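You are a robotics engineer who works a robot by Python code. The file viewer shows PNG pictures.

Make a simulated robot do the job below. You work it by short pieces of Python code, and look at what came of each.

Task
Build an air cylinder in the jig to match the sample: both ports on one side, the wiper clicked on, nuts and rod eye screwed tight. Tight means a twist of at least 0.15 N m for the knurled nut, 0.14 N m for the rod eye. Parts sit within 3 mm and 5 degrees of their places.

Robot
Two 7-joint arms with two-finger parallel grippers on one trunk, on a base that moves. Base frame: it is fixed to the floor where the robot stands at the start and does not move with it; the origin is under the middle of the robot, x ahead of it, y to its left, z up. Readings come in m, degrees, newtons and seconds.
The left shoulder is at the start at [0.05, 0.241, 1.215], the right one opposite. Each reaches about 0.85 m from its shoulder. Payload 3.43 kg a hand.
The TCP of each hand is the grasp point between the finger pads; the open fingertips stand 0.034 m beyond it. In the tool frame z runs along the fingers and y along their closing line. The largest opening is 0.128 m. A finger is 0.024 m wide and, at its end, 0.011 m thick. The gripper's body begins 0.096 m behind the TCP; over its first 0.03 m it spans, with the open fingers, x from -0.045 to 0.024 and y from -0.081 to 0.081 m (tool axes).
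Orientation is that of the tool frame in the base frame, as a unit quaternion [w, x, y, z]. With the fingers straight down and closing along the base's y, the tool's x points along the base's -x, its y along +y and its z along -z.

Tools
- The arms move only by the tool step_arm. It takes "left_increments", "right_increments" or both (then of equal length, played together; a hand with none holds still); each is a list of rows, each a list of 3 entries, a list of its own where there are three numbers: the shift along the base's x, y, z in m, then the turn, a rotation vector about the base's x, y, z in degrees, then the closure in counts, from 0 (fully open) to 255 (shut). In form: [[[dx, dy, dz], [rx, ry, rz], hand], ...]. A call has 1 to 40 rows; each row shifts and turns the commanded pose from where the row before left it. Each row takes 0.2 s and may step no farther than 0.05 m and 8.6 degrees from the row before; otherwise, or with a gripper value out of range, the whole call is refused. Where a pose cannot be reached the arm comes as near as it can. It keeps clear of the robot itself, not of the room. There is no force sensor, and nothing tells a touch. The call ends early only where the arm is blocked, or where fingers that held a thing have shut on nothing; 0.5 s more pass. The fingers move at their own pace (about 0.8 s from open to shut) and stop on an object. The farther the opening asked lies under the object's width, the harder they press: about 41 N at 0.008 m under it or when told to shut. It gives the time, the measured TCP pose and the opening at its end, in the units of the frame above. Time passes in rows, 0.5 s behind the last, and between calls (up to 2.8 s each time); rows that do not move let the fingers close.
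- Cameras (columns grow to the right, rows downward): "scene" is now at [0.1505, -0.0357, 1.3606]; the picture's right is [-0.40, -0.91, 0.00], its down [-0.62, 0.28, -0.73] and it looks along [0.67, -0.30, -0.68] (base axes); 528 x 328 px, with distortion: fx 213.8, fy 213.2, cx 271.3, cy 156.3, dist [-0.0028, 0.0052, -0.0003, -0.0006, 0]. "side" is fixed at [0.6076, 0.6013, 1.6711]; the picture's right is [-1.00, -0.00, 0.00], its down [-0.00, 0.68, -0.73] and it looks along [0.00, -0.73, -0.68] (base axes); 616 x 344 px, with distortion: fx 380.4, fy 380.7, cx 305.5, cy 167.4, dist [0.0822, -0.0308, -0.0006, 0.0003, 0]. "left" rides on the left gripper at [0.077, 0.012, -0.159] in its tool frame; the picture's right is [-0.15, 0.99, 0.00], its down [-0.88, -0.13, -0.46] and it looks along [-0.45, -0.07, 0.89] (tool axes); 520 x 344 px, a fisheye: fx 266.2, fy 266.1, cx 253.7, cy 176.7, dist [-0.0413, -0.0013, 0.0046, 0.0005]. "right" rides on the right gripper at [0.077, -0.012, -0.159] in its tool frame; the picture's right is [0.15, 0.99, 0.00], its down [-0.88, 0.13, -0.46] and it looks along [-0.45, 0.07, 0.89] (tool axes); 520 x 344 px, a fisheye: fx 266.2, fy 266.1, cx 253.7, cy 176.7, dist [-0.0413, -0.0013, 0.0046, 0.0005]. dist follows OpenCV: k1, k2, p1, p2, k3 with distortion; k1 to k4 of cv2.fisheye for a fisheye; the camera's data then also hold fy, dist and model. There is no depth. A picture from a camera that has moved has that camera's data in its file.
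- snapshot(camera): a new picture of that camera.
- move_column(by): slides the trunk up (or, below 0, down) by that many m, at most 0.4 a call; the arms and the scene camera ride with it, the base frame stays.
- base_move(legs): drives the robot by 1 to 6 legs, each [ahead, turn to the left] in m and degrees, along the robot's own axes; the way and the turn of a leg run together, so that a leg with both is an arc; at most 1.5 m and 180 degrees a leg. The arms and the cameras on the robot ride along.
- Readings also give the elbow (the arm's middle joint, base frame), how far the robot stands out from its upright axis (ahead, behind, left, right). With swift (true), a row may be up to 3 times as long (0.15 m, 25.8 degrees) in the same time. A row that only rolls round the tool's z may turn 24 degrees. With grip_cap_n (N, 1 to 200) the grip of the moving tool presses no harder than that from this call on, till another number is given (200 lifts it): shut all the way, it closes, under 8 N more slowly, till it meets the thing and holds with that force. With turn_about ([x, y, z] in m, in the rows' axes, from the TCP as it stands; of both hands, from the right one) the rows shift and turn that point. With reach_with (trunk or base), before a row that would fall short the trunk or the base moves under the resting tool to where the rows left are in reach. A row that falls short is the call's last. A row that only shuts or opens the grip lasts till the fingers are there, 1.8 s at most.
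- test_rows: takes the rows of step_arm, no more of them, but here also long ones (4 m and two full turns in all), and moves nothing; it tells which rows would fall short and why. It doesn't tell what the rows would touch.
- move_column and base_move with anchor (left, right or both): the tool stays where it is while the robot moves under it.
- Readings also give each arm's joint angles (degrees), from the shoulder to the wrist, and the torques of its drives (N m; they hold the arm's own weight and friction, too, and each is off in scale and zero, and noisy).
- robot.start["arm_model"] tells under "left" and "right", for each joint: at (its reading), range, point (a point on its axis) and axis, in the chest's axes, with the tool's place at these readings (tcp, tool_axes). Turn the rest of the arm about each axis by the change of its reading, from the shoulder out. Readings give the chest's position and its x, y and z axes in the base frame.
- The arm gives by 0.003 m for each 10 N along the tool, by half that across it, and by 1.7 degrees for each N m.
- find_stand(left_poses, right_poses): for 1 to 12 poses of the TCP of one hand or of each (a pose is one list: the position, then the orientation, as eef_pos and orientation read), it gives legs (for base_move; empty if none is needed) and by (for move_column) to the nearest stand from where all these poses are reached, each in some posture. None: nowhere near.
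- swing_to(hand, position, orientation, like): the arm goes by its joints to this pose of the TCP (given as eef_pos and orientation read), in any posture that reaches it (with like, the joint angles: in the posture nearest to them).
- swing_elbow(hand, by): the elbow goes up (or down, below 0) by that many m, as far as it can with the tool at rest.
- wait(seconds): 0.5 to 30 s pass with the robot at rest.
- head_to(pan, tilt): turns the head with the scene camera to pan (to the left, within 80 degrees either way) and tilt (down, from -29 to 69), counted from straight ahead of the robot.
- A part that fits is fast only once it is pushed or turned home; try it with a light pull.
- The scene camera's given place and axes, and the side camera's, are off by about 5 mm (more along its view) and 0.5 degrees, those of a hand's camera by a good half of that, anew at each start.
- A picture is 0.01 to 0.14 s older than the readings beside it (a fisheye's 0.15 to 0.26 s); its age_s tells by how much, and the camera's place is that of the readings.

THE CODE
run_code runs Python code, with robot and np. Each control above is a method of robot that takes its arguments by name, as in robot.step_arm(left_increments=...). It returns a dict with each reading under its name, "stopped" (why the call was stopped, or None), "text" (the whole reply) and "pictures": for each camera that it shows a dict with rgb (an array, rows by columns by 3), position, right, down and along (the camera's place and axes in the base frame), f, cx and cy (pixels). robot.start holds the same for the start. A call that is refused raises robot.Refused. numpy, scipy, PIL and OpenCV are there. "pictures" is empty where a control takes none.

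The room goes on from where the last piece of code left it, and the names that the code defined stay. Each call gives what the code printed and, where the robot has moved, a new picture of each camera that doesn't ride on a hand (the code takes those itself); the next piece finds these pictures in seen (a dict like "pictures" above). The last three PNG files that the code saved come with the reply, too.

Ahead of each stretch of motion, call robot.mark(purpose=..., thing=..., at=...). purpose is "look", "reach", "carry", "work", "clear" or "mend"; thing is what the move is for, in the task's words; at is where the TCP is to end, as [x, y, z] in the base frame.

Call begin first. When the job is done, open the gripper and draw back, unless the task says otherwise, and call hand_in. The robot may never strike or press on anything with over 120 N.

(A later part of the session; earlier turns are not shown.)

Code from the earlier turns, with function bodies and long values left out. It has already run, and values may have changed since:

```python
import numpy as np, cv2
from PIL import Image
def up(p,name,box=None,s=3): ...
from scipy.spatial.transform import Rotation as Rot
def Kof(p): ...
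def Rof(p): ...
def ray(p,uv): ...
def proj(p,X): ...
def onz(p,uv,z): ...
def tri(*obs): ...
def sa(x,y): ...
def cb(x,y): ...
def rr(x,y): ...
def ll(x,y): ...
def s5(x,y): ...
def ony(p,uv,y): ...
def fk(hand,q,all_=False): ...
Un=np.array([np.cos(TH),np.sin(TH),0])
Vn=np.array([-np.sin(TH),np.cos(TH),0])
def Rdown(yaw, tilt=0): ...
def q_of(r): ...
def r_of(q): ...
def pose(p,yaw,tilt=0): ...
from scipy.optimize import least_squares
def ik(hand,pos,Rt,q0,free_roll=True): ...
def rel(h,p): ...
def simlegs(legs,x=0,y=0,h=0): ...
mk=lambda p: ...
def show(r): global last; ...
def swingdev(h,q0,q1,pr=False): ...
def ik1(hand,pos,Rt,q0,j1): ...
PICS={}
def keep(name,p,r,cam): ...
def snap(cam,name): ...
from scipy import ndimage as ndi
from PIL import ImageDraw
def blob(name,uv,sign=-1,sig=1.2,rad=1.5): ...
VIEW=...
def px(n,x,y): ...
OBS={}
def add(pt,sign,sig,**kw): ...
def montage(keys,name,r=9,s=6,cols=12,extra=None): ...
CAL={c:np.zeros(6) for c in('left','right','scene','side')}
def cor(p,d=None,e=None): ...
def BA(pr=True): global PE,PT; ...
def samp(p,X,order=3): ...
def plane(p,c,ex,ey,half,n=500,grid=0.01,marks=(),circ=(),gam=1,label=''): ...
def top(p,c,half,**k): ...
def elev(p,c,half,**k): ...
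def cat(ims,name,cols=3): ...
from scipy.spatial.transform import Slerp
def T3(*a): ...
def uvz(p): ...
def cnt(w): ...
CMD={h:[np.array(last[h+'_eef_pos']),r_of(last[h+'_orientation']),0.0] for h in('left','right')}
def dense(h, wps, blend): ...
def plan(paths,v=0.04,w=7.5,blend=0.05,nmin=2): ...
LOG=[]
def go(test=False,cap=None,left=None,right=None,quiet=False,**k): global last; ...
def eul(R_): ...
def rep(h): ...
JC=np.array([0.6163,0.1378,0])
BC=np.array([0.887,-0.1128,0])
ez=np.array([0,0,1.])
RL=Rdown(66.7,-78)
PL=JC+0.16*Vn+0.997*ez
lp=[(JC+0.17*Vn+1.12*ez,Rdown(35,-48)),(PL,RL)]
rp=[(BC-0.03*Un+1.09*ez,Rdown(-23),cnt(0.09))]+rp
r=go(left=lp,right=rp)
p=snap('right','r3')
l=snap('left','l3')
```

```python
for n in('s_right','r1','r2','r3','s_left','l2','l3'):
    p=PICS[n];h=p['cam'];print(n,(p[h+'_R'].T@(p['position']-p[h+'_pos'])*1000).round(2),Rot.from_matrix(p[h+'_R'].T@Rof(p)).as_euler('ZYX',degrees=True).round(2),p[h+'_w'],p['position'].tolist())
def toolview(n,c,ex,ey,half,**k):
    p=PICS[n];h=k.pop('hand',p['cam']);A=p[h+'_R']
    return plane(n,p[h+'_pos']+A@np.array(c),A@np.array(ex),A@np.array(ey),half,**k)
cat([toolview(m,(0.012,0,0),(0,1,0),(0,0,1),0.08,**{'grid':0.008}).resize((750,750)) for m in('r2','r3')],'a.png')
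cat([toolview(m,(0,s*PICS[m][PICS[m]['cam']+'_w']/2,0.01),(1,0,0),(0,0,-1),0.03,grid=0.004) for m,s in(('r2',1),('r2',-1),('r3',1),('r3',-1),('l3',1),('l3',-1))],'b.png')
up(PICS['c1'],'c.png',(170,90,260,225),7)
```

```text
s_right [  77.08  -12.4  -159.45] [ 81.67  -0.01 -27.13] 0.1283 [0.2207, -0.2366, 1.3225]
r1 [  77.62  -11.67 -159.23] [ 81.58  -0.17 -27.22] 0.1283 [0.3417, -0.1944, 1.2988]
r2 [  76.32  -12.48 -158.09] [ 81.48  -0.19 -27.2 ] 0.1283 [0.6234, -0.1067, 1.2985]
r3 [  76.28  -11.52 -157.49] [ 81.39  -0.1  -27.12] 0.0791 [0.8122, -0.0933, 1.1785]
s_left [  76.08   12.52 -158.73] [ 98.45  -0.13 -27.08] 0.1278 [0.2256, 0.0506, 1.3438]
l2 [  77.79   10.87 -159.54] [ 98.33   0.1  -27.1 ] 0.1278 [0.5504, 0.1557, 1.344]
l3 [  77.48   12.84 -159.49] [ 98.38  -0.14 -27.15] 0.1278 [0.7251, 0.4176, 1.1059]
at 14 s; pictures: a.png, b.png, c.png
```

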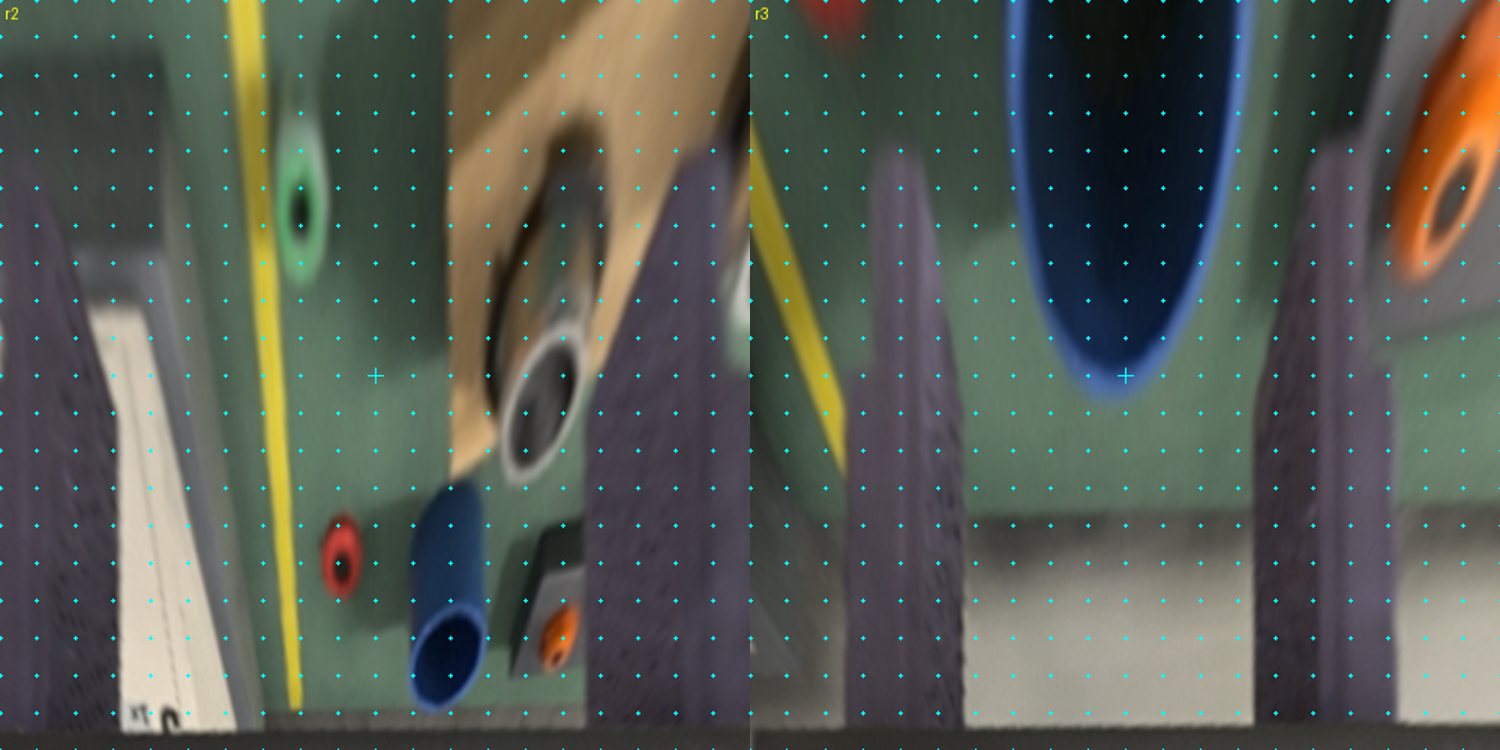

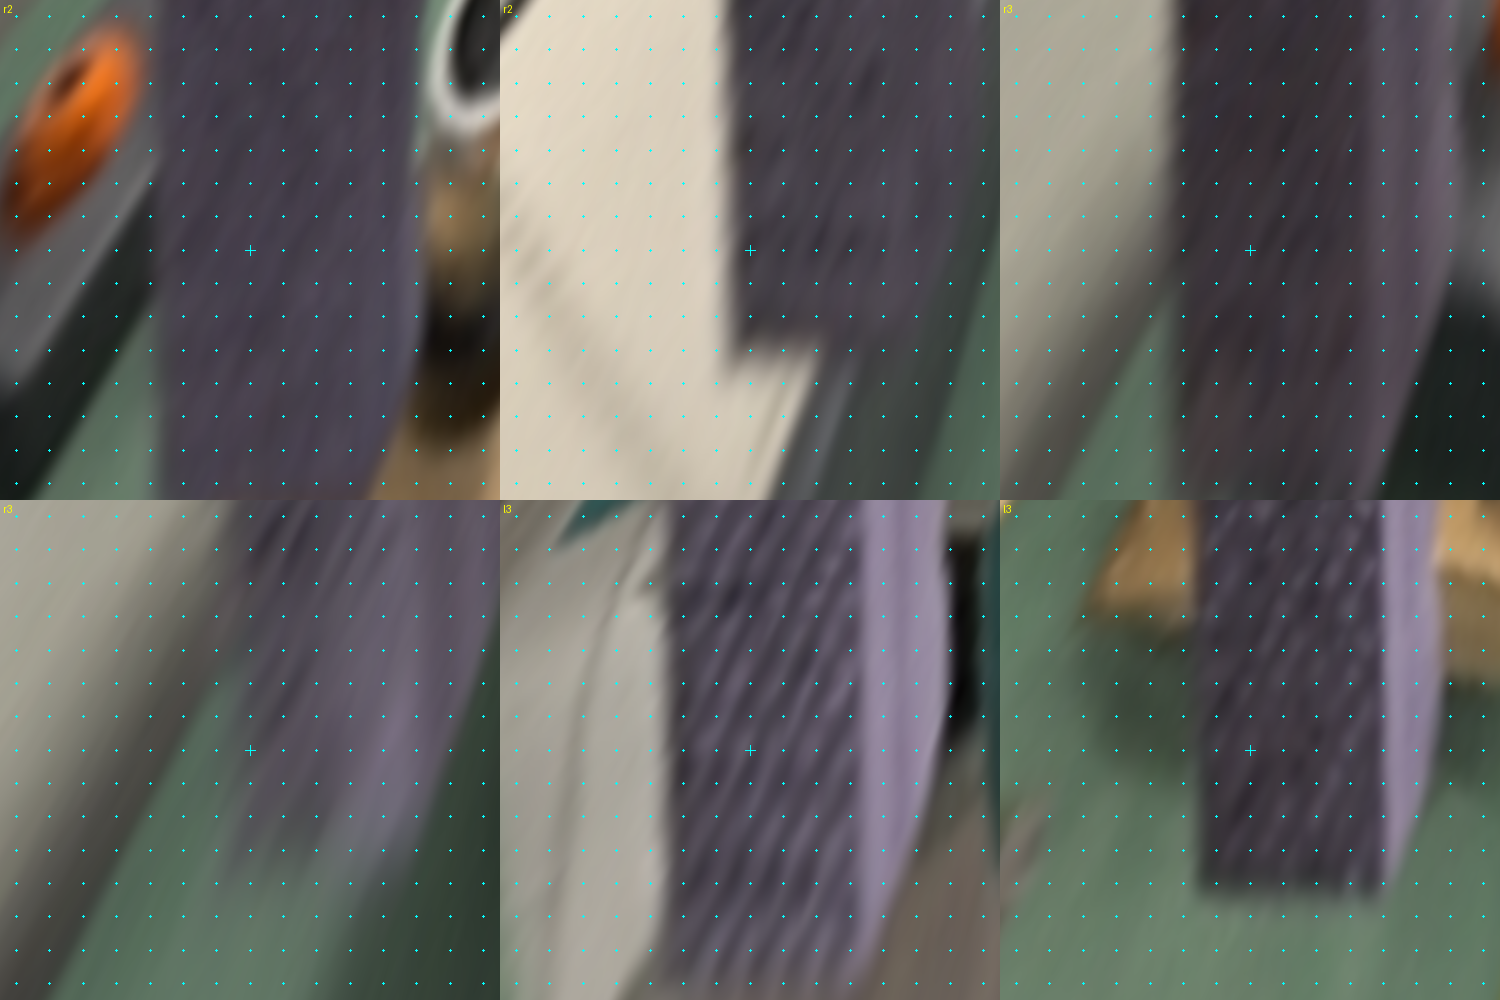

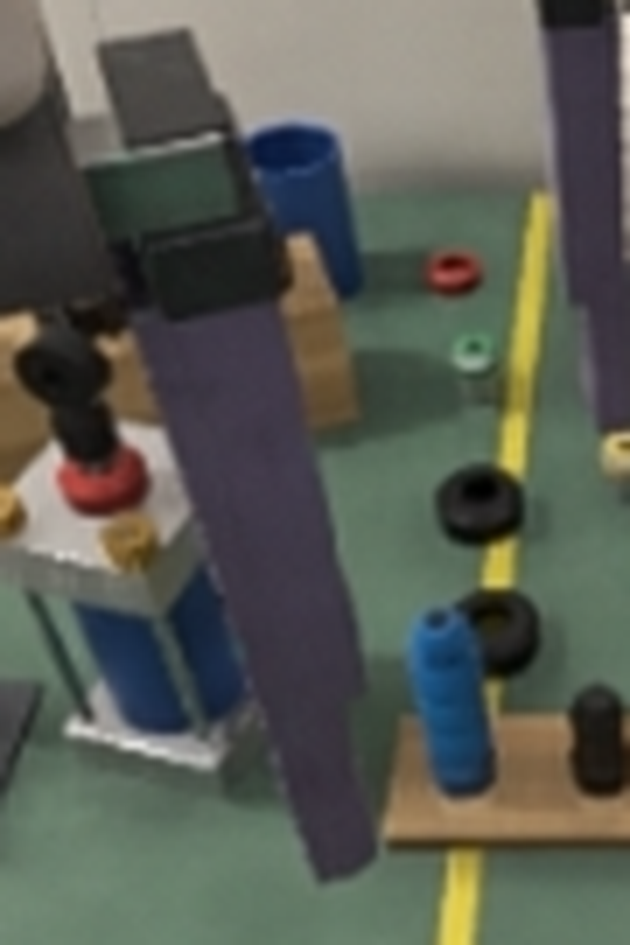

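```python
MNT={'right':(np.array([77.1,-11.7,-158.9])/1000,Rot.from_euler('ZYX',[81.55,0,-27.17],degrees=True).as_matrix()),
     'left':(np.array([77.1,11.7,-158.9])/1000,Rot.from_euler('ZYX',[98.45,0,-27.17],degrees=True).as_matrix())}
def intool(n,d=None):
    p=dict(PICS[n]);t,A=MNT[p['cam']];p['position']=t;p['right'],p['down'],p['along']=A.T;return cor(p,d)
def fuse(n):
    # average the two noisy poses (reading and picture) into one tool pose
    p=PICS[n];h=p['cam']
    if h not in MNT or p.get('fused'): return
    t,A=MNT[h];Rc=Rot.from_matrix(Rof(p))*Rot.from_matrix(A.T)
    Rm=Rot.concatenate([Rc,Rot.from_matrix(p[h+'_R'])]).mean(weights=[.6,.4]).as_matrix()
    pos=.5*(p[h+'_pos']+p['position']-Rm@t)
    p['raw']=(p['position'],Rof(p),p[h+'_pos'],p[h+'_R'])
    p[h+'_pos']=pos;p[h+'_R']=Rm;p['position']=pos+Rm@t;p['right'],p['down'],p['along']=(Rm@A).T;p['fused']=True
for n in PICS: fuse(n)
_snap=snap
def snap(cam,name): _snap(cam,name);fuse(name);VIEW[name]=(0,0,3);return PICS[name]
for n in('r3','l3','c3'): VIEW[n]=(0,0,3)
CORN={'s_right':[(511,379),(509,457),(992,445),(973,517)],'r3':[(602,387),(597,463),(904,430),(889,504)],'l3':[(514,450),(534,525),(1003,379),(1004,457)]}
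D0={}
for h,ns in(('right',['s_right','r3']),('left',['l3'])):
    def f(d):
        o=[]
        for n in ns:
            w=PICS[n][h+'_w']/2
            o.append((proj(intool(n,d),[(.012,-w,.034),(-.012,-w,.034),(.012,w,.034),(-.012,w,.034)])-[px(n,*c) for c in CORN[n]]).ravel()/0.5)
        return np.concatenate(o+[d/[2,2,2,.25,.25,.25]])
    s=least_squares(f,np.zeros(6));D0[h]=s.x;print(h,s.x.round(2),(s.fun[:-6]*.5).round(1))
def edge_search(p,uv,nrm,rad=2.5,sm=0.7,wts=None):
    im=p['rgb'].astype(float);s=np.arange(-rad-1,rad+1.01,0.1);out=[];st=[]
    ims=[ndi.gaussian_filter(im[...,c],sm) for c in range(3)]
    Q=uv[:,None,:]+s[None,:,None]*nrm[:,None,:]
    V=np.stack([ndi.map_coordinates(i,[Q[...,1],Q[...,0]],order=3) for i in ims],-1)
    dV=V[:,10:]-V[:,:-10];G=np.linalg.norm(dV,axis=2) if wts is None else dV@np.array(wts,float);sc=s[5:-5]
    G=G[:,5:-5];sc=sc[5:-5];i=G.argmax(1);g=G.max(1);g[(i==0)|(i==len(sc)-1)]=0
    return uv+sc[i][:,None]*nrm,g
def fline(kind,sg,w,G,s):
    hw,zt,dy=G[0]/1000,G[1]/1000,G[2]/1000;y=sg*(w/2+dy);o=np.ones_like(s)
    if kind=='far': return np.c_[-hw*o,y*o,-0.035+0.063*s]
    if kind=='near': return np.c_[hw*o,y*o,-0.06+0.085*s]
    if kind=='tip': return np.c_[(s*2-1)*0.008,y*o,zt*o]
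FE=[];ims=[]
def addfingers(n,d=None):
    h=PICS[n]['cam'];p=intool(n,d);w=PICS[n][h+'_w']
    im=Image.fromarray(p['rgb']).crop((90,110,420,260)).resize((1320,600),Image.BICUBIC);dr=ImageDraw.Draw(im)
    for kind in('far','tip','near'):
        for sg in(1,-1):
            s=np.linspace(0,1,12 if kind!='tip' else 6);uv=proj(p,fline(kind,sg,w,(12,34,0),s));tn=proj(p,fline(kind,sg,w,(12,34,0),s+.01))-uv;tn/=np.linalg.norm(tn,axis=1)[:,None];nr=tn[:,::-1]*[1,-1]
            e,g=edge_search(p,uv,nr,2.0);m=g>10
            if m.sum()>2: FE.append((n,kind,sg,s[m],e[m],nr[m]))
            for q in e[m]: x,y=(q+.5-[90,110])*4;dr.ellipse([x-1,y-1,x+1,y+1],fill=(255,255,0))
    return im
for n in('s_right','r1','r2','r3','s_left','l2','l3'): ims.append(addfingers(n,D0[PICS[n]['cam']]))
cat([ims[3],ims[6]],'a.png',1)
def fres(D,G):
    return [((proj(intool(n,D[PICS[n]['cam']]),fline(kind,sg,PICS[n][PICS[n]['cam']+'_w'],G,s))-e)*nr).sum(1) for n,kind,sg,s,e,nr in FE]
def f(x):
    return np.concatenate([r/0.4 for r in fres({'left':x[:6],'right':x[6:12]},x[12:])]+[x[:12]/([2,2,2,.25,.25,.25]*2),(x[12:]-[12,34,0])/.4])
s=least_squares(f,np.r_[D0['left'],D0['right'],12,34,0],loss='soft_l1');print(s.x.round(2));print(np.sqrt(np.diag(np.linalg.inv(s.jac.T@s.jac))).round(2))
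for a,r_ in zip(FE,fres({'left':s.x[:6],'right':s.x[6:12]},s.x[12:])): print(a[:3],len(r_),r_.mean().round(2),r_.std().round(2),end=' | ')
```

```text
right [ 3.27  2.06 -0.3  -0.33  0.1   0.06] [ 0.4 -1.4  0.3  0.6  0.2 -1.4 -0.8  1.   0.4 -0.8 -0.1  2.1  0.5 -1.2 -0.8  1.3]
left [ 0.06  1.07  4.01 -0.16  0.06  0.25] [-0.2 -1.1  0.9  0.6 -0.7 -1.   0.1  1.6]
[ 0.71  1.43  2.39 -0.03 -0.07  0.14  1.79  3.58 -3.34  0.07  0.57  0.11 11.7  34.07  0.89]
[0.45 0.37 0.67 0.11 0.12 0.08 0.38 0.48 0.71 0.14 0.1  0.08 0.05 0.41 0.17]
('s_right', 'far', 1) 12 0.05 0.1 | ('s_right', 'far', -1) 6 0.43 0.62 | ('s_right', 'tip', 1) 3 -0.06 0.14 | ('s_right', 'tip', -1) 6 -0.13 0.08 | ('s_right', 'near', -1) 6 0.16 0.12 | ('r1', 'far', 1) 12 0.0 0.08 | ('r1', 'far', -1) 5 -0.02 0.19 | ('r1', 'tip', 1) 5 -0.08 0.22 | ('r1', 'near', -1) 4 0.05 0.07 | ('r2', 'far', 1) 11 -0.44 0.72 | ('r2', 'far', -1) 12 -0.05 0.06 | ('r2', 'tip', 1) 6 0.09 0.19 | ('r2', 'tip', -1) 4 -0.12 0.15 | ('r3', 'far', 1) 12 0.05 0.11 | ('r3', 'far', -1) 11 -0.19 0.37 | ('r3', 'tip', 1) 4 -0.3 0.29 | ('r3', 'tip', -1) 5 0.41 0.13 | ('r3', 'near', 1) 9 0.06 0.36 | ('r3', 'near', -1) 4 0.2 1.01 | ('s_left', 'far', 1) 3 0.02 0.0 | ('s_left', 'far', -1) 9 -0.08 0.24 | ('s_left', 'tip', 1) 5 -0.11 0.14 | ('s_left', 'tip', -1) 6 -0.05 0.2 | ('s_left', 'near', -1) 8 0.07 0.11 | ('l2', 'far', 1) 12 0.07 0.11 | ('l2', 'far', -1) 12 0.07 0.24 | ('l2', 'tip', 1) 6 -0.01 0.34 | ('l2', 'tip', -1) 6 -0.03 0.11 | ('l3', 'far', 1) 10 -0.17 0.36 | ('l3', 'far', -1) 10 0.08 0.44 | ('l3', 'tip', -1) 6 0.0 0.08 | ('l3', 'near', 1) 12 0.04 0.14 | ('l3', 'near', -1) 12 0.0 0.07 |
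at 14 s; pictures: a.png
```

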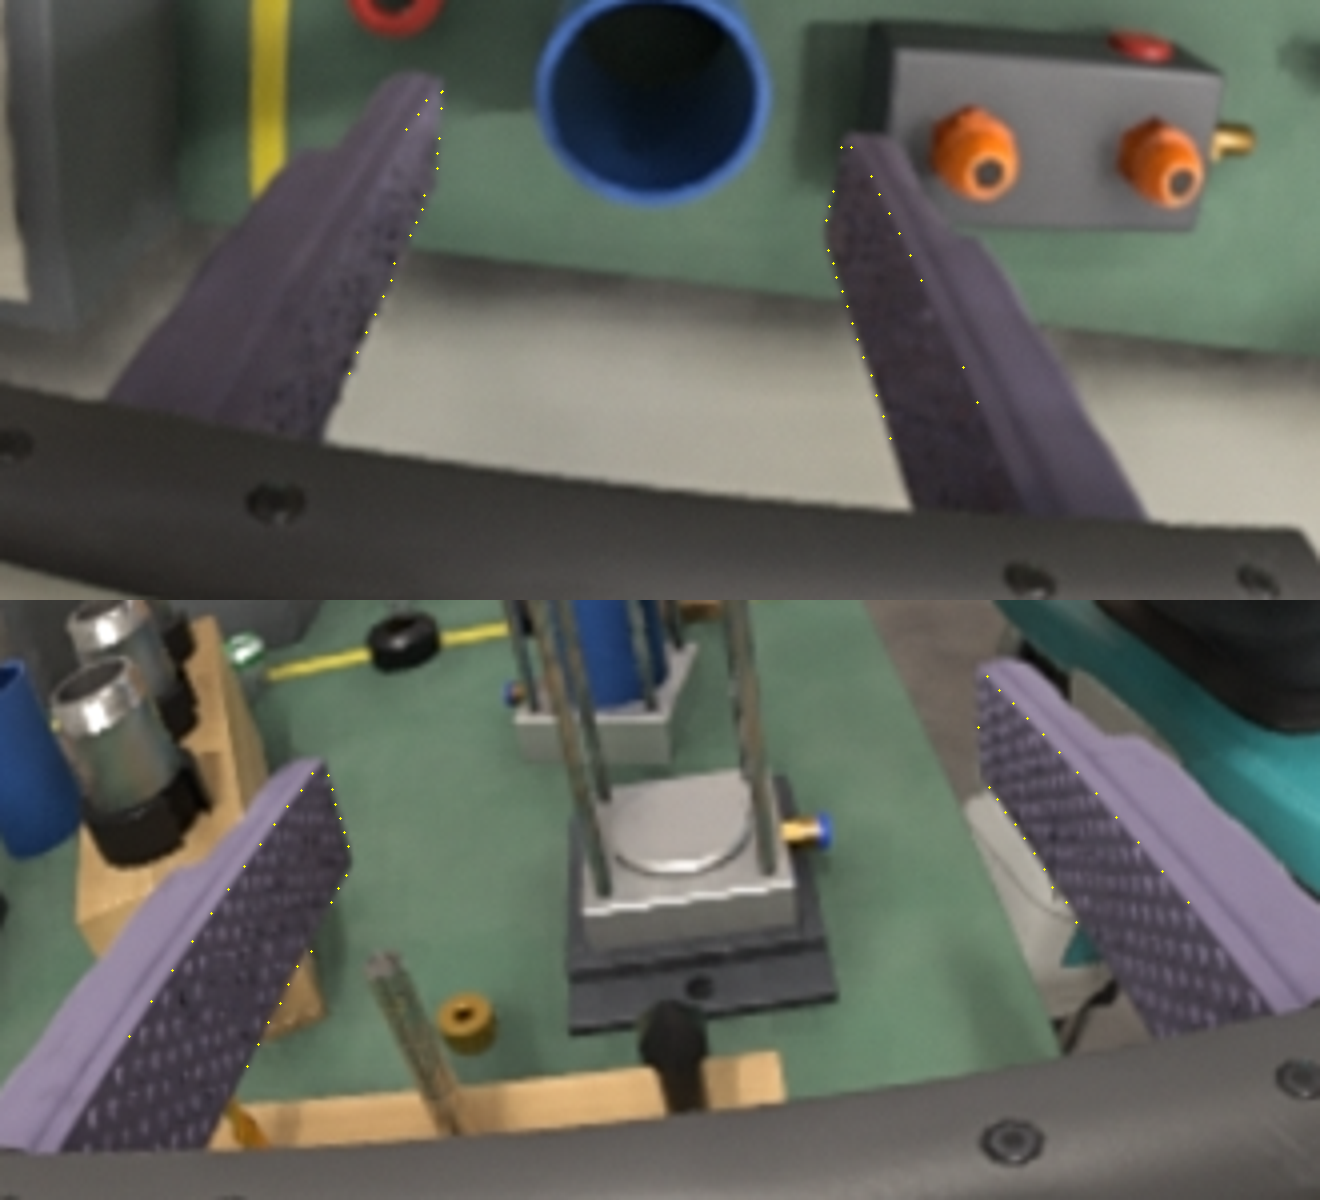

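```python
def circ(n,c,r,rad=2.5,wts=None,ang=(0,360),it=3,fixr=False,thr=8,sm=0.7):
    p=cor(n) if isinstance(n,str) else n;c=np.array(c,float);a=np.radians(np.linspace(*ang,72,endpoint=False)) if len(ang)==2 else np.radians(ang)
    for _ in range(it):
        D=np.c_[np.cos(a),np.sin(a),0*a];uv=proj(p,c+r*D);tn=proj(p,c+r*np.c_[np.cos(a+.01),np.sin(a+.01),0*a])-uv
        nr=tn[:,::-1]*[1,-1];nr/=np.linalg.norm(nr,axis=1)[:,None];nr*=np.sign((nr*(proj(p,c+1.01*r*D)-uv)).sum(1))[:,None]
        e,g=edge_search(p,uv,nr,rad,sm,wts);m=g>thr;X=onz(p,e[m],c[2])
        s=least_squares(lambda x:np.hypot(X[:,0]*1000-x[0],X[:,1]*1000-x[1])-(r*1000 if fixr else x[2]),[c[0]*1000,c[1]*1000,r*1000],loss='cauchy',f_scale=0.3)
        c=np.r_[s.x[:2]/1000,c[2]];r=s.x[2]/1000;rad=min(rad,1.5)
    return c,r,int(m.sum()),float(np.median(np.abs(s.fun)))
def addc(pt,n,*a,**k):
    c,r,m,e=circ(n,*a,**k);OBS[(pt,n)]=proj(cor(n),c)[0];print(pt,n,c,'r',round(r*1000,2),m,round(e,2));return c
for n in('r2','c3','s_side'): addc('bar',n,BC+0.935*ez,0.025,wts=(.5,.5,.7))
addc('bar','r3',BC+0.935*ez+[-.0015,.003,0],0.025,wts=(.5,.5,.7))
add('grn',-1,2.2,r3=(518,72));add('pnk',-1,2,r3=(1333,257));add('n1',-1,1.2,l3=(618,638))
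add('on1',-1,2.2,r3=(1011,459));add('on1',-1,1.3,r2=(1008,657),s_side=(466,552));add('on2',-1,2,r3=(1155,466));add('on2',-1,1.3,s_side=(411,632),c2=(575,496))
add('yel',-1,1.2,l3=(561,296))
for k in [k for k in OBS if k[0]=='wip']: OBS.pop(k)
def square(n,c,half,yaw,rad=2,thr=10,sides=(0,1,2,3),it=3):
    p=cor(n) if isinstance(n,str) else n;x=np.array([c[0]*1000,c[1]*1000,half*1000,yaw]);z=c[2]
    for _ in range(it):
        XS=[];KS=[]
        for k in sides:
            a=np.radians(x[3]+90*k);N=np.array([np.cos(a),np.sin(a),0]);Tn=np.array([-N[1],N[0],0])
            X=np.r_[x[:2]/1000,z]+x[2]/1000*(N+np.linspace(-.9,.9,25)[:,None]*Tn);uv=proj(p,X);tn=proj(p,X+1e-4*Tn)-uv
            nr=tn[:,::-1]*[1,-1];nr/=np.linalg.norm(nr,axis=1)[:,None]
            e,g=edge_search(p,uv,nr,rad);m=(g>thr)&(uv[:,1]<p['rgb'].shape[0]-3)&(uv[:,1]>3)
            if m.sum()>1: XS.append(onz(p,e[m],z)[:,:2]*1000);KS+=[k]*m.sum()
        XS=np.concatenate(XS);KS=np.array(KS)
        def f(x): a=np.radians(x[3]+90*KS);return (XS[:,0]-x[0])*np.cos(a)+(XS[:,1]-x[1])*np.sin(a)-x[2]
        s=least_squares(f,x,loss='cauchy',f_scale=.3);x=s.x;rad=min(rad,1.5)
    return np.r_[x[:2]/1000,z],x[2],x[3],len(KS),np.median(abs(s.fun))
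for n in('l2','c2','s_side','l3'):
    o=square(n,JC+0.88*ez+([0,.002,0] if n=='s_side' else 0),0.034,-23);print(n,o)
    if n!='l3': OBS[('jig',n)]=proj(cor(n),o[0])[0]
up(PICS['l3'],'a.png',(195,55,315,225),6)
cat([top(n,JC+0.88*ez,0.06) for n in('l3','s3')]+[elev('l3',JC+0.99*ez,0.05)],'b.png')
```

```text
bar r2 [ 0.8871 -0.1118  0.935 ] r 23.91 72 0.23
bar c3 [ 0.8877 -0.1138  0.935 ] r 24.39 72 0.28
bar s_side [ 0.8868 -0.1129  0.935 ] r 24.09 72 0.31
bar r3 [ 0.8855 -0.1101  0.935 ] r 24.9 72 0.1
l2 (array([0.6167, 0.1376, 0.88  ]), np.float64(34.53855315728105), np.float64(-23.019806031458202), 97, np.float64(0.3075789599089518))
c2 (array([0.6153, 0.1369, 0.88  ]), np.float64(34.28858501720844), np.float64(-22.656837268851223), 88, np.float64(0.17203455392792932))
s_side (array([0.617 , 0.1406, 0.88  ]), np.float64(34.67166398702337), np.float64(-22.556206398319343), 96, np.float64(0.21649876533908952))
l3 (array([0.6179, 0.1381, 0.88  ]), np.float64(36.06593314442627), np.float64(-22.29439527877627), 81, np.float64(0.34631102584587836))
at 14 s; pictures: a.png, b.png
```

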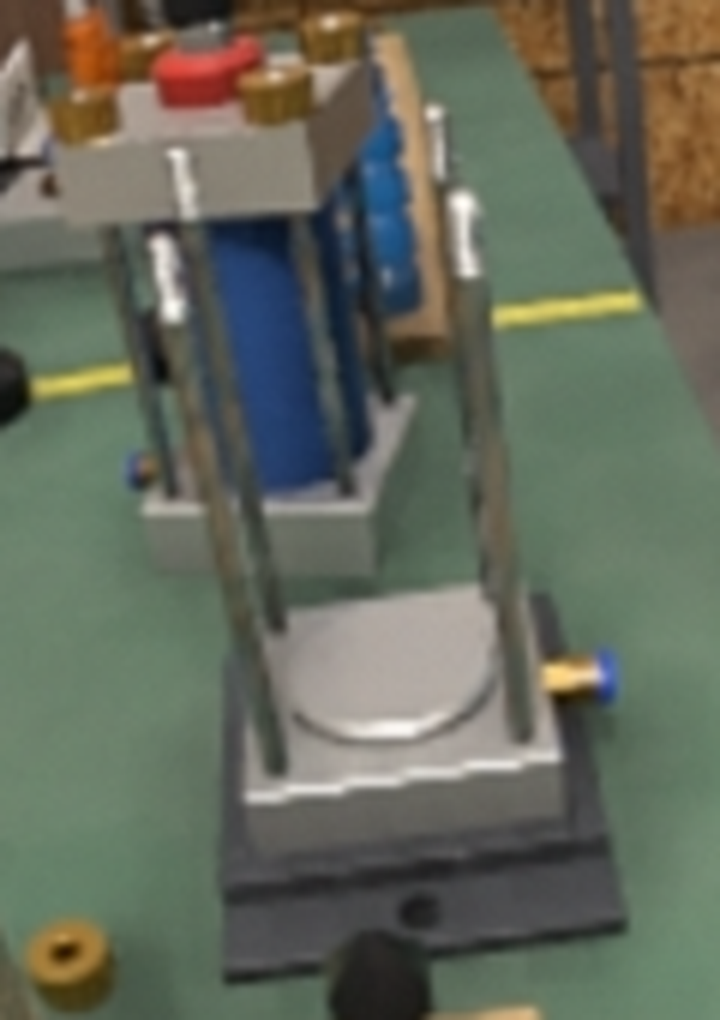

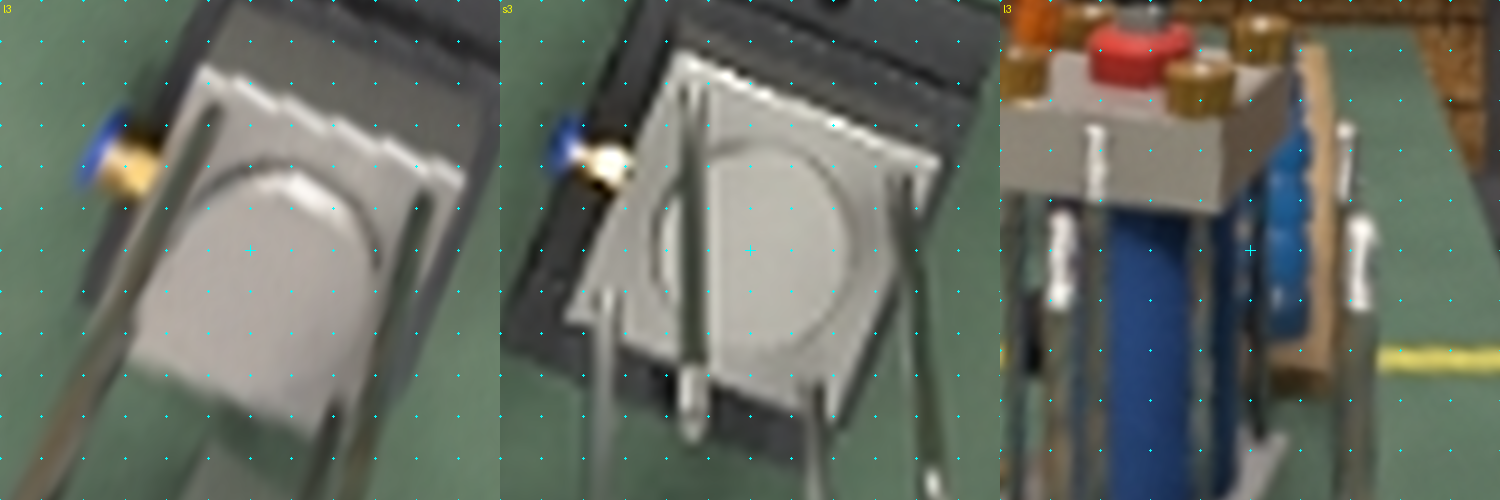

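```python
def tv(x,y,c,half,n=500): return np.array(c)+np.array([(x%n-n/2)/n*2*half,-(y%n-n/2)/n*2*half,0])
for n,d in dict(l2=dict(tD=(200,596),tA=(409,683),tB=(322,896),tC=(110,809)),c2=dict(tD=(700,595),tA=(909,684),tB=(821,894),tC=(611,806)),r2=dict(tB=(1316,884),tA=(1405,676))).items():
    for k,xy in d.items(): OBS[(k,n)]=proj(cor(dict(PICS[n],position=PICS[n]['raw'][0],right=PICS[n]['raw'][1][:,0],down=PICS[n]['raw'][1][:,1],along=PICS[n]['raw'][1][:,2]) if 'raw' in PICS[n] else PICS[n]),tv(*xy,(0.616,0.137,1.0),0.06))[0]
for k,xy in dict(tA=(161,238),tB=(178,153),tC=(435,111),tD=(463,198)).items(): OBS[(k,'l3')]=np.array([195,55])+(np.array(xy)+.5)/6-.5
add('js',-1,2,l3=(795,620));add('js',-1,1.5,s_side=(931,920),l2=(861,271))
OBS[('bar','c2')]=OBS.pop(('bar','c3'))
FG=np.array([11.7,34,0.9])
def BA(pr=True,fw=0.8,psd=(.45,.07)):
    global PT,PE,FG
    pts=sorted({k[0] for k in OBS});pts=[a for a in pts if sum(k[0]==a for k in OBS)>1]
    pics=sorted({k[1] for k in OBS});cams=list(CAL)
    X0=np.array([tri(*[(cor(k[1]),OBS[k]) for k in OBS if k[0]==a])[0] for a in pts])*1000
    idx={n:[i for i,a in enumerate(pts) if (a,n) in OBS] for n in pics};pics=[n for n in pics if idx[n]]
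    uv={n:np.array([OBS[(pts[i],n)] for i in idx[n]]) for n in pics}
    sc=np.array([[2.5,2.5,3,.3,.3,.3]]*2+[[5,5,9,.5,.5,.5]]*2);npic=len(pics)
    rob=lambda e:np.sign(e)*np.sqrt(8*(np.sqrt(1+e**2/4)-1));cache={}
    def f(x):
        D=x[:24].reshape(4,6);E=x[24:24+6*npic].reshape(-1,6);X=x[24+6*npic:-3].reshape(-1,3)/1000
        o=[]
        for j,n in enumerate(pics):
            d=D[cams.index(PICS[n]['cam'])];key=(n,d.tobytes(),E[j].tobytes())
            if key not in cache: cache[key]=cor(n,d,E[j])
            o.append(rob(((proj(cache[key],X[idx[n]])-uv[n])/0.35).ravel()))
        key=x[:12].tobytes()+x[-3:].tobytes()
        if key not in cache: cache[key]=rob(np.concatenate(fres({'left':D[0],'right':D[1]},x[-3:]))/fw)
        return np.concatenate(o+[cache[key],(x[-3:]-[12,34,0])/[.4,.4,.6],(D/sc).ravel(),(E/([psd[0]]*3+[psd[1]]*3)).ravel()])
    s=least_squares(f,np.r_[np.array([CAL[c] for c in cams]).ravel(),np.zeros(6*npic),X0.ravel(),FG],method='lm')
    sd=np.sqrt(np.diag(np.linalg.inv(s.jac.T@s.jac)));x=s.x;FG=x[-3:];print('FG',FG,'cost',s.cost)
    for i,c in enumerate(cams): CAL[c]=x[6*i:6*i+6];print(c,CAL[c].round(2),sd[6*i:6*i+6].round(2))
    PE={n:x[24+6*j:30+6*j] for j,n in enumerate(pics)}
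    PT=dict(zip(pts,x[24+6*npic:-3].reshape(-1,3)/1000));PS=dict(zip(pts,sd[24+6*npic:-3].reshape(-1,3)))
    for n in pics:
        e=proj(cor(n,None,PE[n]),[PT[pts[i]] for i in idx[n]])-uv[n]
        print(n,PE[n].round(2),'rms',np.sqrt((e**2).mean()).round(2),[(pts[i],v.round(1)) for i,v in zip(idx[n],e) if np.abs(v).max()>0.9])
    for a in pts:
        if pr is True or (pr and a in pr): print(a,PT[a],PS[a].round(1))
BA()
```

```text
FG [11.7075 34.2148  0.6608] cost 94.23119765805373
left [ 0.45  0.49  3.24 -0.29 -0.02 -0.01] [0.29 0.4  0.71 0.09 0.08 0.07]
right [ 1.77  3.17 -2.11  0.04  0.58  0.1 ] [0.3  0.39 0.71 0.1  0.09 0.06]
scene [  0.45  -1.06 -13.07   0.07   0.06  -0.41] [1.1  1.24 0.96 0.13 0.11 0.1 ]
side [ 3.17  0.46  8.9  -0.01 -0.37  0.16] [2.84 3.47 1.85 0.19 0.16 0.15]
c1 [-0.12 -0.05  0.11 -0.03  0.03 -0.01] rms 0.23 []
c2 [ 0.11  0.03 -0.08  0.02 -0.03  0.02] rms 0.12 []
l2 [-0.18  0.35  0.12 -0.02 -0.    0.04] rms 0.21 []
l3 [ 0.1  -0.21  0.1   0.06  0.03 -0.01] rms 0.53 [('yel', array([0.5, 1.8]))]
r1 [-0.29  1.53 -0.77  0.25  0.02  0.  ] rms 0.2 []
r2 [-0.27  0.17 -0.28 -0.03  0.04  0.02] rms 0.16 []
r3 [ 0.38 -0.64  0.14 -0.04 -0.01  0.01] rms 0.13 []
s_left [-0.12 -0.24  0.18 -0.06  0.01 -0.03] rms 0.2 []
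s_right [ 0.41 -0.93  0.49 -0.15 -0.08 -0.01] rms 0.17 []
s_side [-0.03 -0.01 -0.02  0.   -0.01  0.  ] rms 0.21 []
bar [ 0.8902 -0.1104  0.9389] [0.7 0.5 1.4]
bnoz [ 0.4262 -0.2952  0.9158] [0.6 0.7 1.3]
grn [ 0.7533 -0.1667  0.8827] [0.6 0.6 1.2]
h1 [ 0.5445 -0.294   0.877 ] [0.6 0.7 1.1]
h2 [ 0.5753 -0.2503  0.8775] [0.6 0.6 1.1]
h3 [ 0.619  -0.2815  0.8775] [0.7 0.8 1.2]
h4 [ 0.5879 -0.3254  0.8769] [0.7 0.8 1.3]
jig [0.6216 0.1399 0.8782] [0.7 0.6 1.7]
js [0.6413 0.1862 0.8534] [0.6 0.7 1.1]
n1 [0.7148 0.1611 0.8598] [0.5 0.6 0.8]
n2 [ 0.3245 -0.5081  0.8579] [0.8 1.3 1.8]
n3 [ 0.427  -0.5152  0.8585] [0.9 1.7 2.1]
n4 [ 0.5283 -0.5918  0.8625] [1.4 3.6 3.4]
on1 [ 0.9417 -0.0257  0.9144] [0.9 0.6 1.4]
on2 [0.9591 0.0362 0.914 ] [0.9 0.6 1.2]
pnk [0.8926 0.1621 0.8827] [0.7 0.7 1.1]
sn1 [0.5576 0.005  0.9983] [0.6 1.1 2.6]
sn2 [0.5913 0.047  0.9984] [0.7 0.8 2.6]
sn3 [0.6331 0.0138 0.9958] [0.5 0.5 1. ]
sn4 [ 0.5995 -0.0288  0.9968] [0.5 0.5 1.3]
tA [0.6569 0.1551 1.0046] [0.4 0.5 0.6]
tB [0.6363 0.105  1.0035] [0.4 0.5 0.7]
tC [0.5863 0.1255 1.0037] [0.5 0.5 0.7]
tD [0.6074 0.176  1.0037] [0.5 0.5 0.6]
w1 [ 0.3608 -0.449   0.868 ] [0.7 1.  1.4]
w2 [ 0.3827 -0.3982  0.8675] [0.7 1.2 1.6]
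w3 [ 0.4042 -0.3461  0.8676] [0.7 0.8 1.5]
yel [ 0.6511 -0.2128  0.8839] [0.6 0.7 1.1]
ynoz [ 0.448  -0.2429  0.8959] [0.6 0.6 1.1]
at 14 s; pictures: none, as the robot has not moved
```

```python
OBS.pop(('yel','l3'))
BC=np.array([0.8902,-0.1104,0]);JC=np.array([0.6217,0.1402,0])
robot.mark(purpose='reach',thing='barrel',at=(BC+0.933*ez).tolist())
go(right=[(BC+0.933*ez,Rdown(-22.5))],v=0.025)
snap('right','r4')
def grip(h,c,cap=None,extra=0):
    global last
    last=robot.step_arm(**{h+'_increments':[[[0,0,0],[0,0,0],int(round(c))]]*(1+extra)},**({'grip_cap_n':cap} if cap else {}));CMD[h][2]=int(round(c));LOG.append(last)
    if last['stopped']: print('STOPPED',last['stopped'])
    rep(h)
def tl(n,X,h=None):
    p=PICS[n];h=h or p['cam'];return p[h+'_R'].T@(np.array(X)-p[h+'_pos'])*1000
o=circ('r4',BC+0.939*ez,0.025,wts=(.5,.5,.7),rad=4);print(o,tl('r4',o[0]))
if np.abs(tl('r4',o[0])[:2]).max()<3: grip('right',255)
up(PICS['r4'],'a.png',None,2)
```

```text
15.5 right [0.89, -0.1112, 0.9333] [-22.6   -0.25  -0.07] err mm [-0.2 -0.8  0.3] deg [-0.16 -0.2  -0.1 ] w 0.0791 
    q [88.2, 16.4, -96.6, 52.5, -87.3, 83.2, -131.7] tau [11.35, 0.11, 3.33, 0.16, -0.04, -0.09, 0.01]
Traceback (most recent call last):
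  File "code23", line 14, in <module>
    o=circ('r4',BC+0.939*ez,0.025,wts=(.5,.5,.7),rad=4);print(o,tl('r4',o[0]))
  File "code21", line 7, in circ
    e,g=edge_search(p,uv,nr,rad,sm,wts);m=g>thr;X=onz(p,e[m],c[2])
                                                  ~~~^^^^^^^^^^^^^
  File "code3", line 23, in onz
    d=ray(p,uv); t=(z-p['position'][2])/d[:,2]
  File "code3", line 9, in ray
    n=n.reshape(-1,2); d=np.c_[n,np.ones(len(n))]@Rof(p).T
      ^^^^^^^^^
AttributeError: 'NoneType' object has no attribute 'reshape'
at 15 s; pictures: scene, side
```

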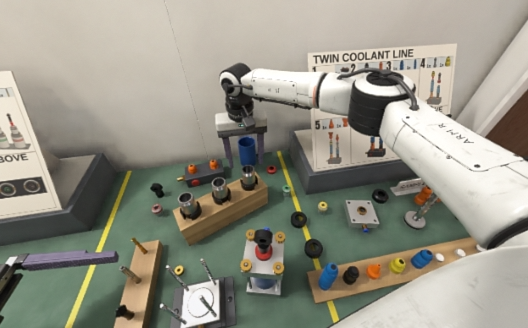

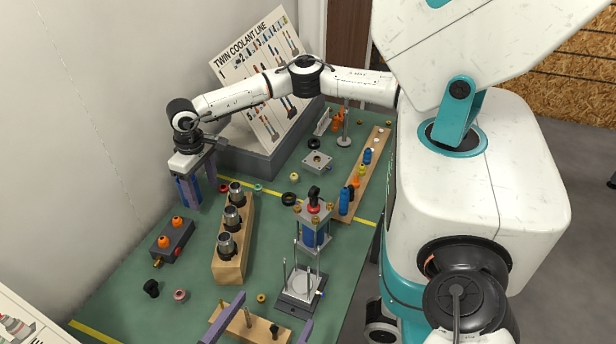

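```python
snap('right','r5');snap('left','l5')
for z in(0.937,0.939,0.941):
    o=circ('r5',BC+z*ez,0.025,wts=(.5,.5,.7),rad=4);print(o,tl('r5',o[0]))
print([(PICS[n]['right_pos'],eul(Rot.from_matrix(PICS[n]['right_R']))) for n in('r3','r4','r5')])
up(PICS['r5'],'b.png',None,2)
```

```text
Traceback (most recent call last):
  File "code24", line 4, in <module>
    o=circ('r5',BC+z*ez,0.025,wts=(.5,.5,.7),rad=4);print(o,tl('r5',o[0]))
  File "code21", line 7, in circ
    e,g=edge_search(p,uv,nr,rad,sm,wts);m=g>thr;X=onz(p,e[m],c[2])
                                                  ~~~^^^^^^^^^^^^^
  File "code3", line 23, in onz
    d=ray(p,uv); t=(z-p['position'][2])/d[:,2]
  File "code3", line 9, in ray
    n=n.reshape(-1,2); d=np.c_[n,np.ones(len(n))]@Rof(p).T
      ^^^^^^^^^
AttributeError: 'NoneType' object has no attribute 'reshape'
at 15 s; pictures: none, as the robot has not moved
```

```python
print([(PICS[n]['right_pos'],eul(Rot.from_matrix(PICS[n]['right_R'])),PICS[n]['raw'][0]) for n in('r3','r4','r5')])
up(PICS['r5'],'b.png',None,2)
cat([top(n,BC+0.939*ez,0.05,circ=[(BC+0.939*ez,0.028),(BC+0.939*ez,0.025)]) for n in('r4','r5')],'c.png')
```

```text
[(array([ 0.8867, -0.1124,  1.02  ]), array([-23.0825,   0.2669,   0.006 ]), array([ 0.8122, -0.0933,  1.1785])), (array([ 0.89  , -0.1111,  0.933 ]), array([-22.6532,  -0.2384,  -0.0893]), array([ 0.8139, -0.0916,  1.0913])), (array([ 0.89  , -0.1111,  0.933 ]), array([-22.6532,  -0.2384,  -0.0893]), array([ 0.8139, -0.0916,  1.0913]))]
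at 15 s; pictures: b.png, c.png
```

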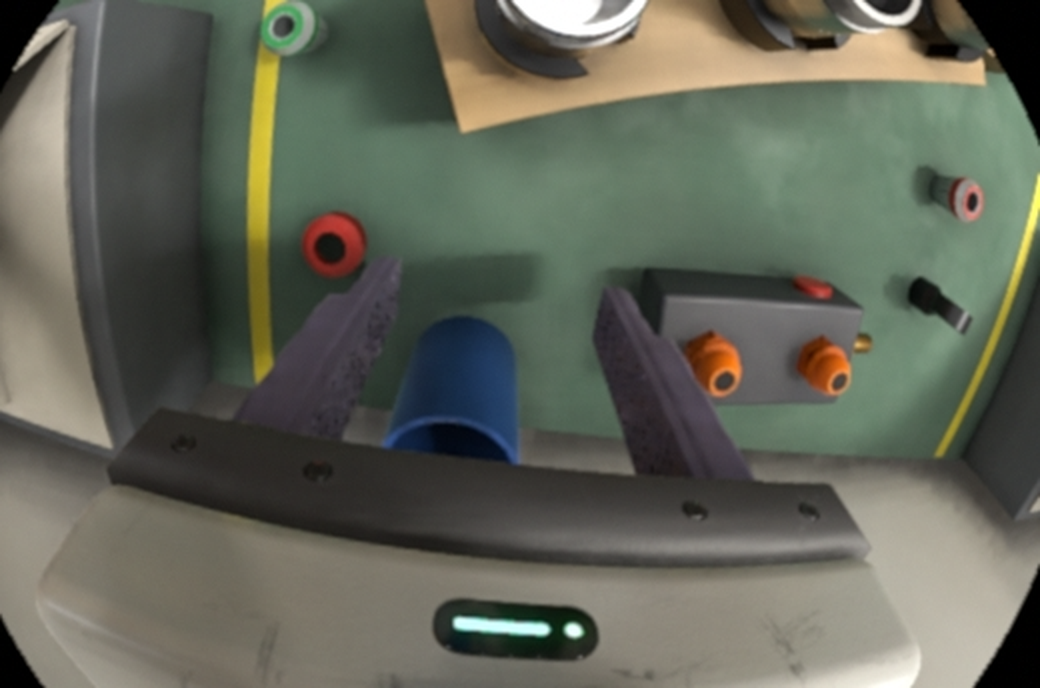

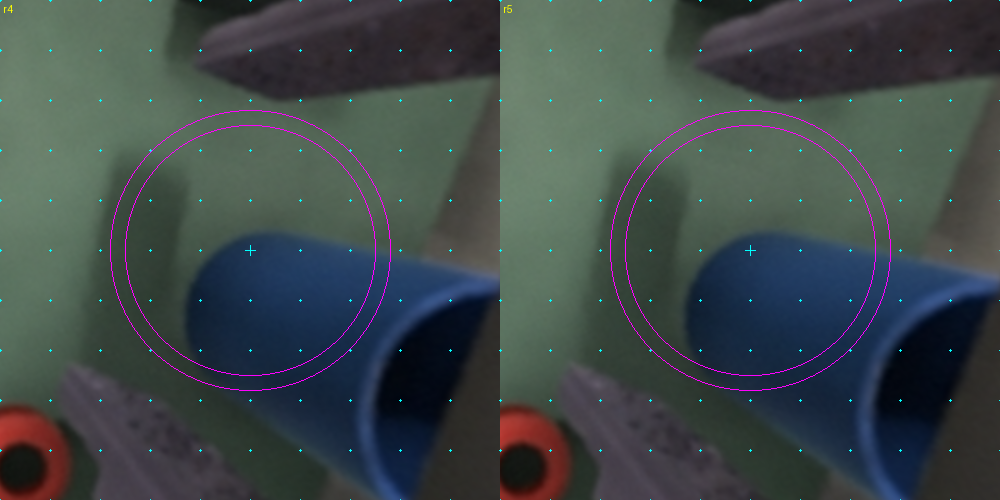

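```python
snap('scene','c5');snap('side','s5')
B2=np.array([0.939,-0.143,0])
cat([top(n,B2+0.939*ez,0.07) for n in('r5','c5','s5')]+[elev(n,B2+0.89*ez,0.08) for n in('l5','c5')]+[top('r5',B2+0.85*ez,0.07)],'a.png')
up(PICS['s5'],'b.png',(140,110,260,250),6)
up(PICS['l5'],'c.png',(0,30,150,200),6)
```

```text
at 15 s; pictures: a.png, b.png, c.png
```

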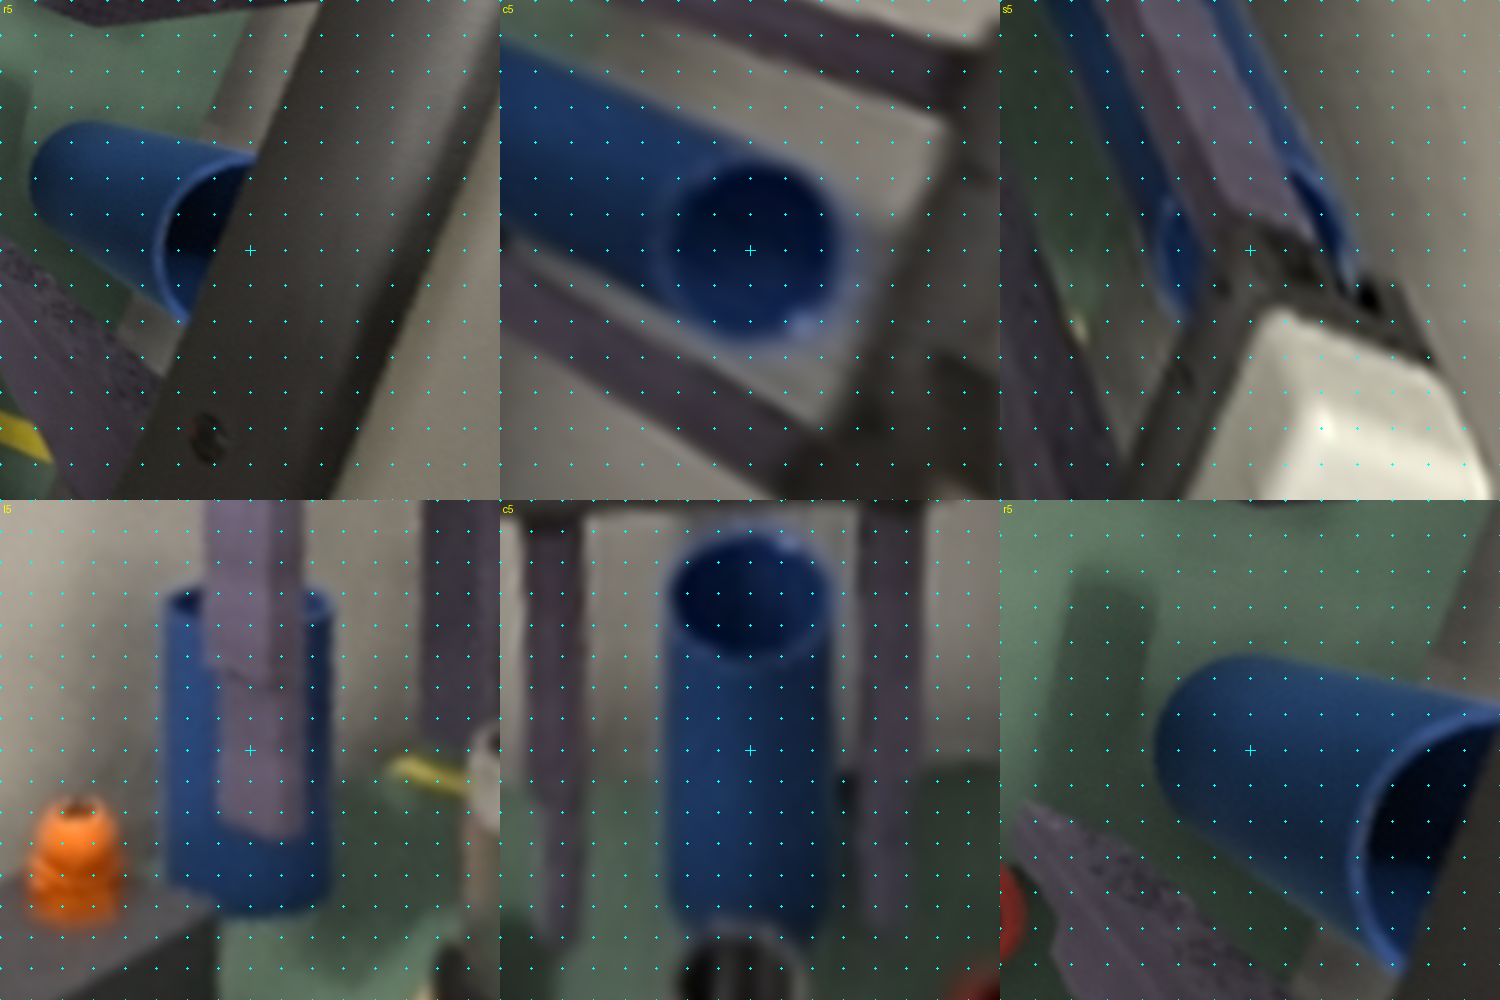

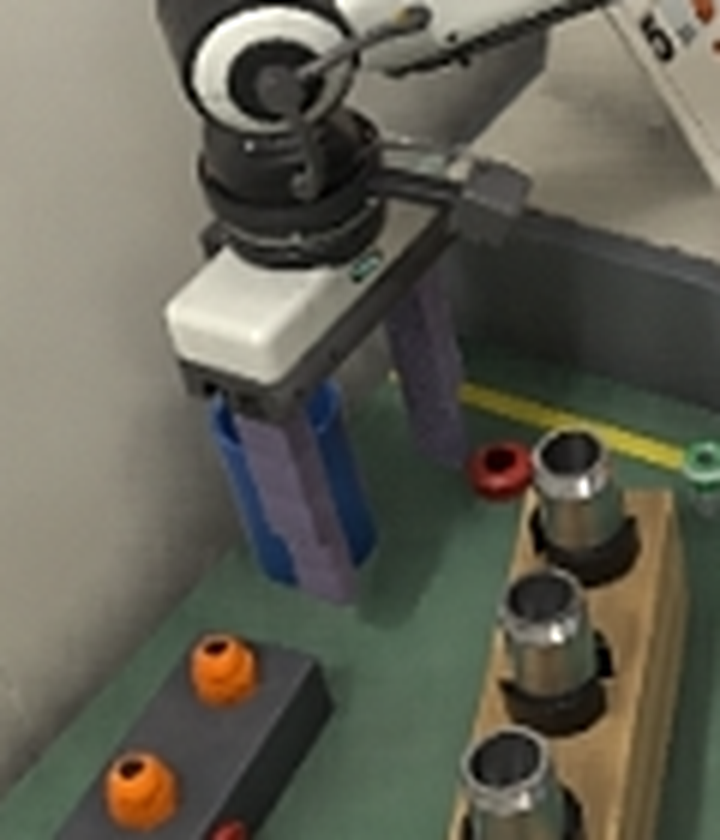

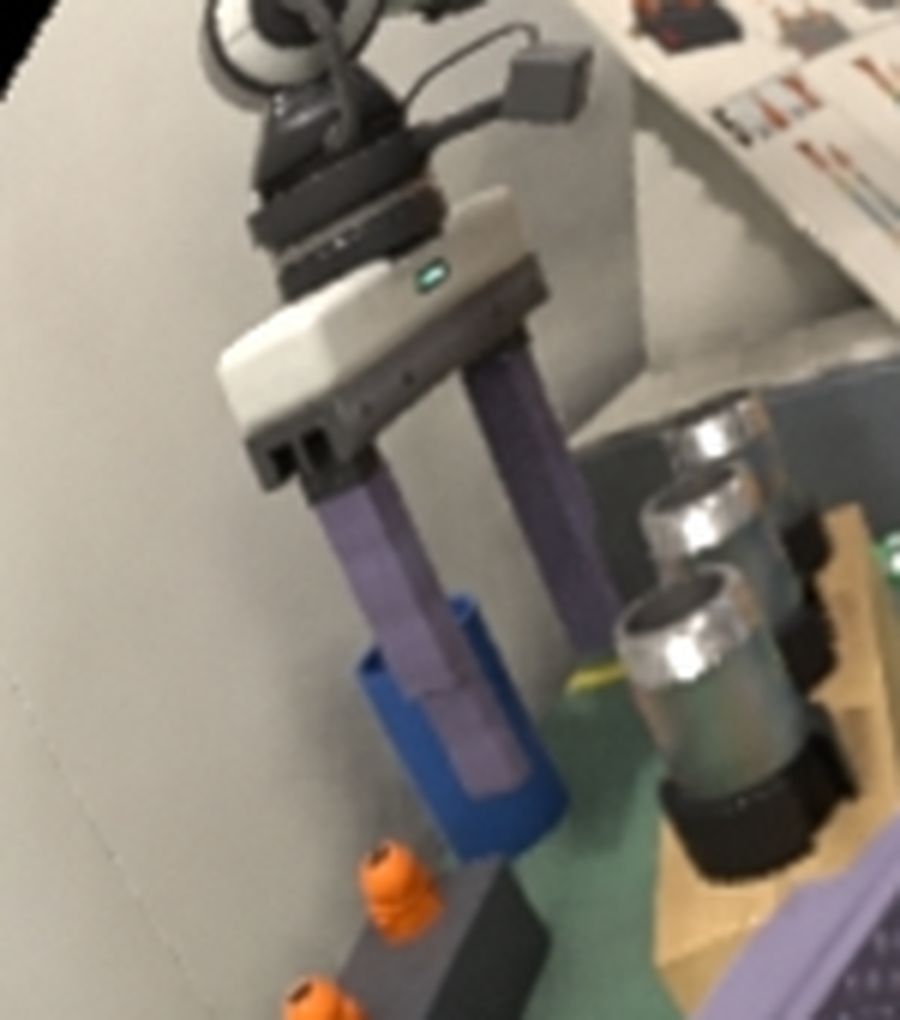

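```python
a=ray(cor('s_side'),[(32,28),(144,232)]);b=ray(cor('c2'),[(165,0),(190,93)])
na=np.cross(*a);nb=np.cross(*b)
X=np.linalg.solve([na,nb,ez],[na@cor('s_side')['position'],nb@cor('c2')['position'],1.15]);print('wall seam',X,uvz(X))
print('back edge',uvz(onz(cor('r5'),(290,215),0.85)))
o=circ('r5',B2+0.939*ez,0.0245,wts=(.5,.5,.7),rad=4,ang=(100,215),fixr=True);print(o)
o=circ('r5',B2+0.85*ez,0.0275,rad=4,ang=(85,230),fixr=False);print(o)
print(circ('c5',B2+0.939*ez,0.0245,wts=(.5,.5,.7)))
B2=np.array([0.9398,-0.1432,0])
go(test=True,right=[(B2+0.933*ez,Rdown(-22.5,8))])
go(test=True,right=[(B2+0.933*ez,Rdown(-22.5,8)),(B2-0.02*Un+1.0*ez,),(B2-0.06*Un+1.12*ez,),(JC+0.15*Un+1.13*ez,),(JC+1.11*ez,),(JC+0.96*ez,)])
```

```text
wall seam [ 1.056  -0.0384  1.15  ] [0.985  0.3824 1.15  ]
back edge [0.9521 0.3107 0.85  ]
(array([ 0.9393, -0.1438,  0.939 ]), np.float64(0.0245), 72, 0.08488237806676402)
(array([ 0.9391, -0.1433,  0.85  ]), np.float64(0.027084542353252142), 65, 0.10313655885884998)
(array([ 0.9386, -0.143 ,  0.939 ]), np.float64(0.02501175620354154), 70, 0.8778316091742155)
4 rows: every row is in reach
21 rows: every row is in reach
at 15 s; pictures: scene, side
```

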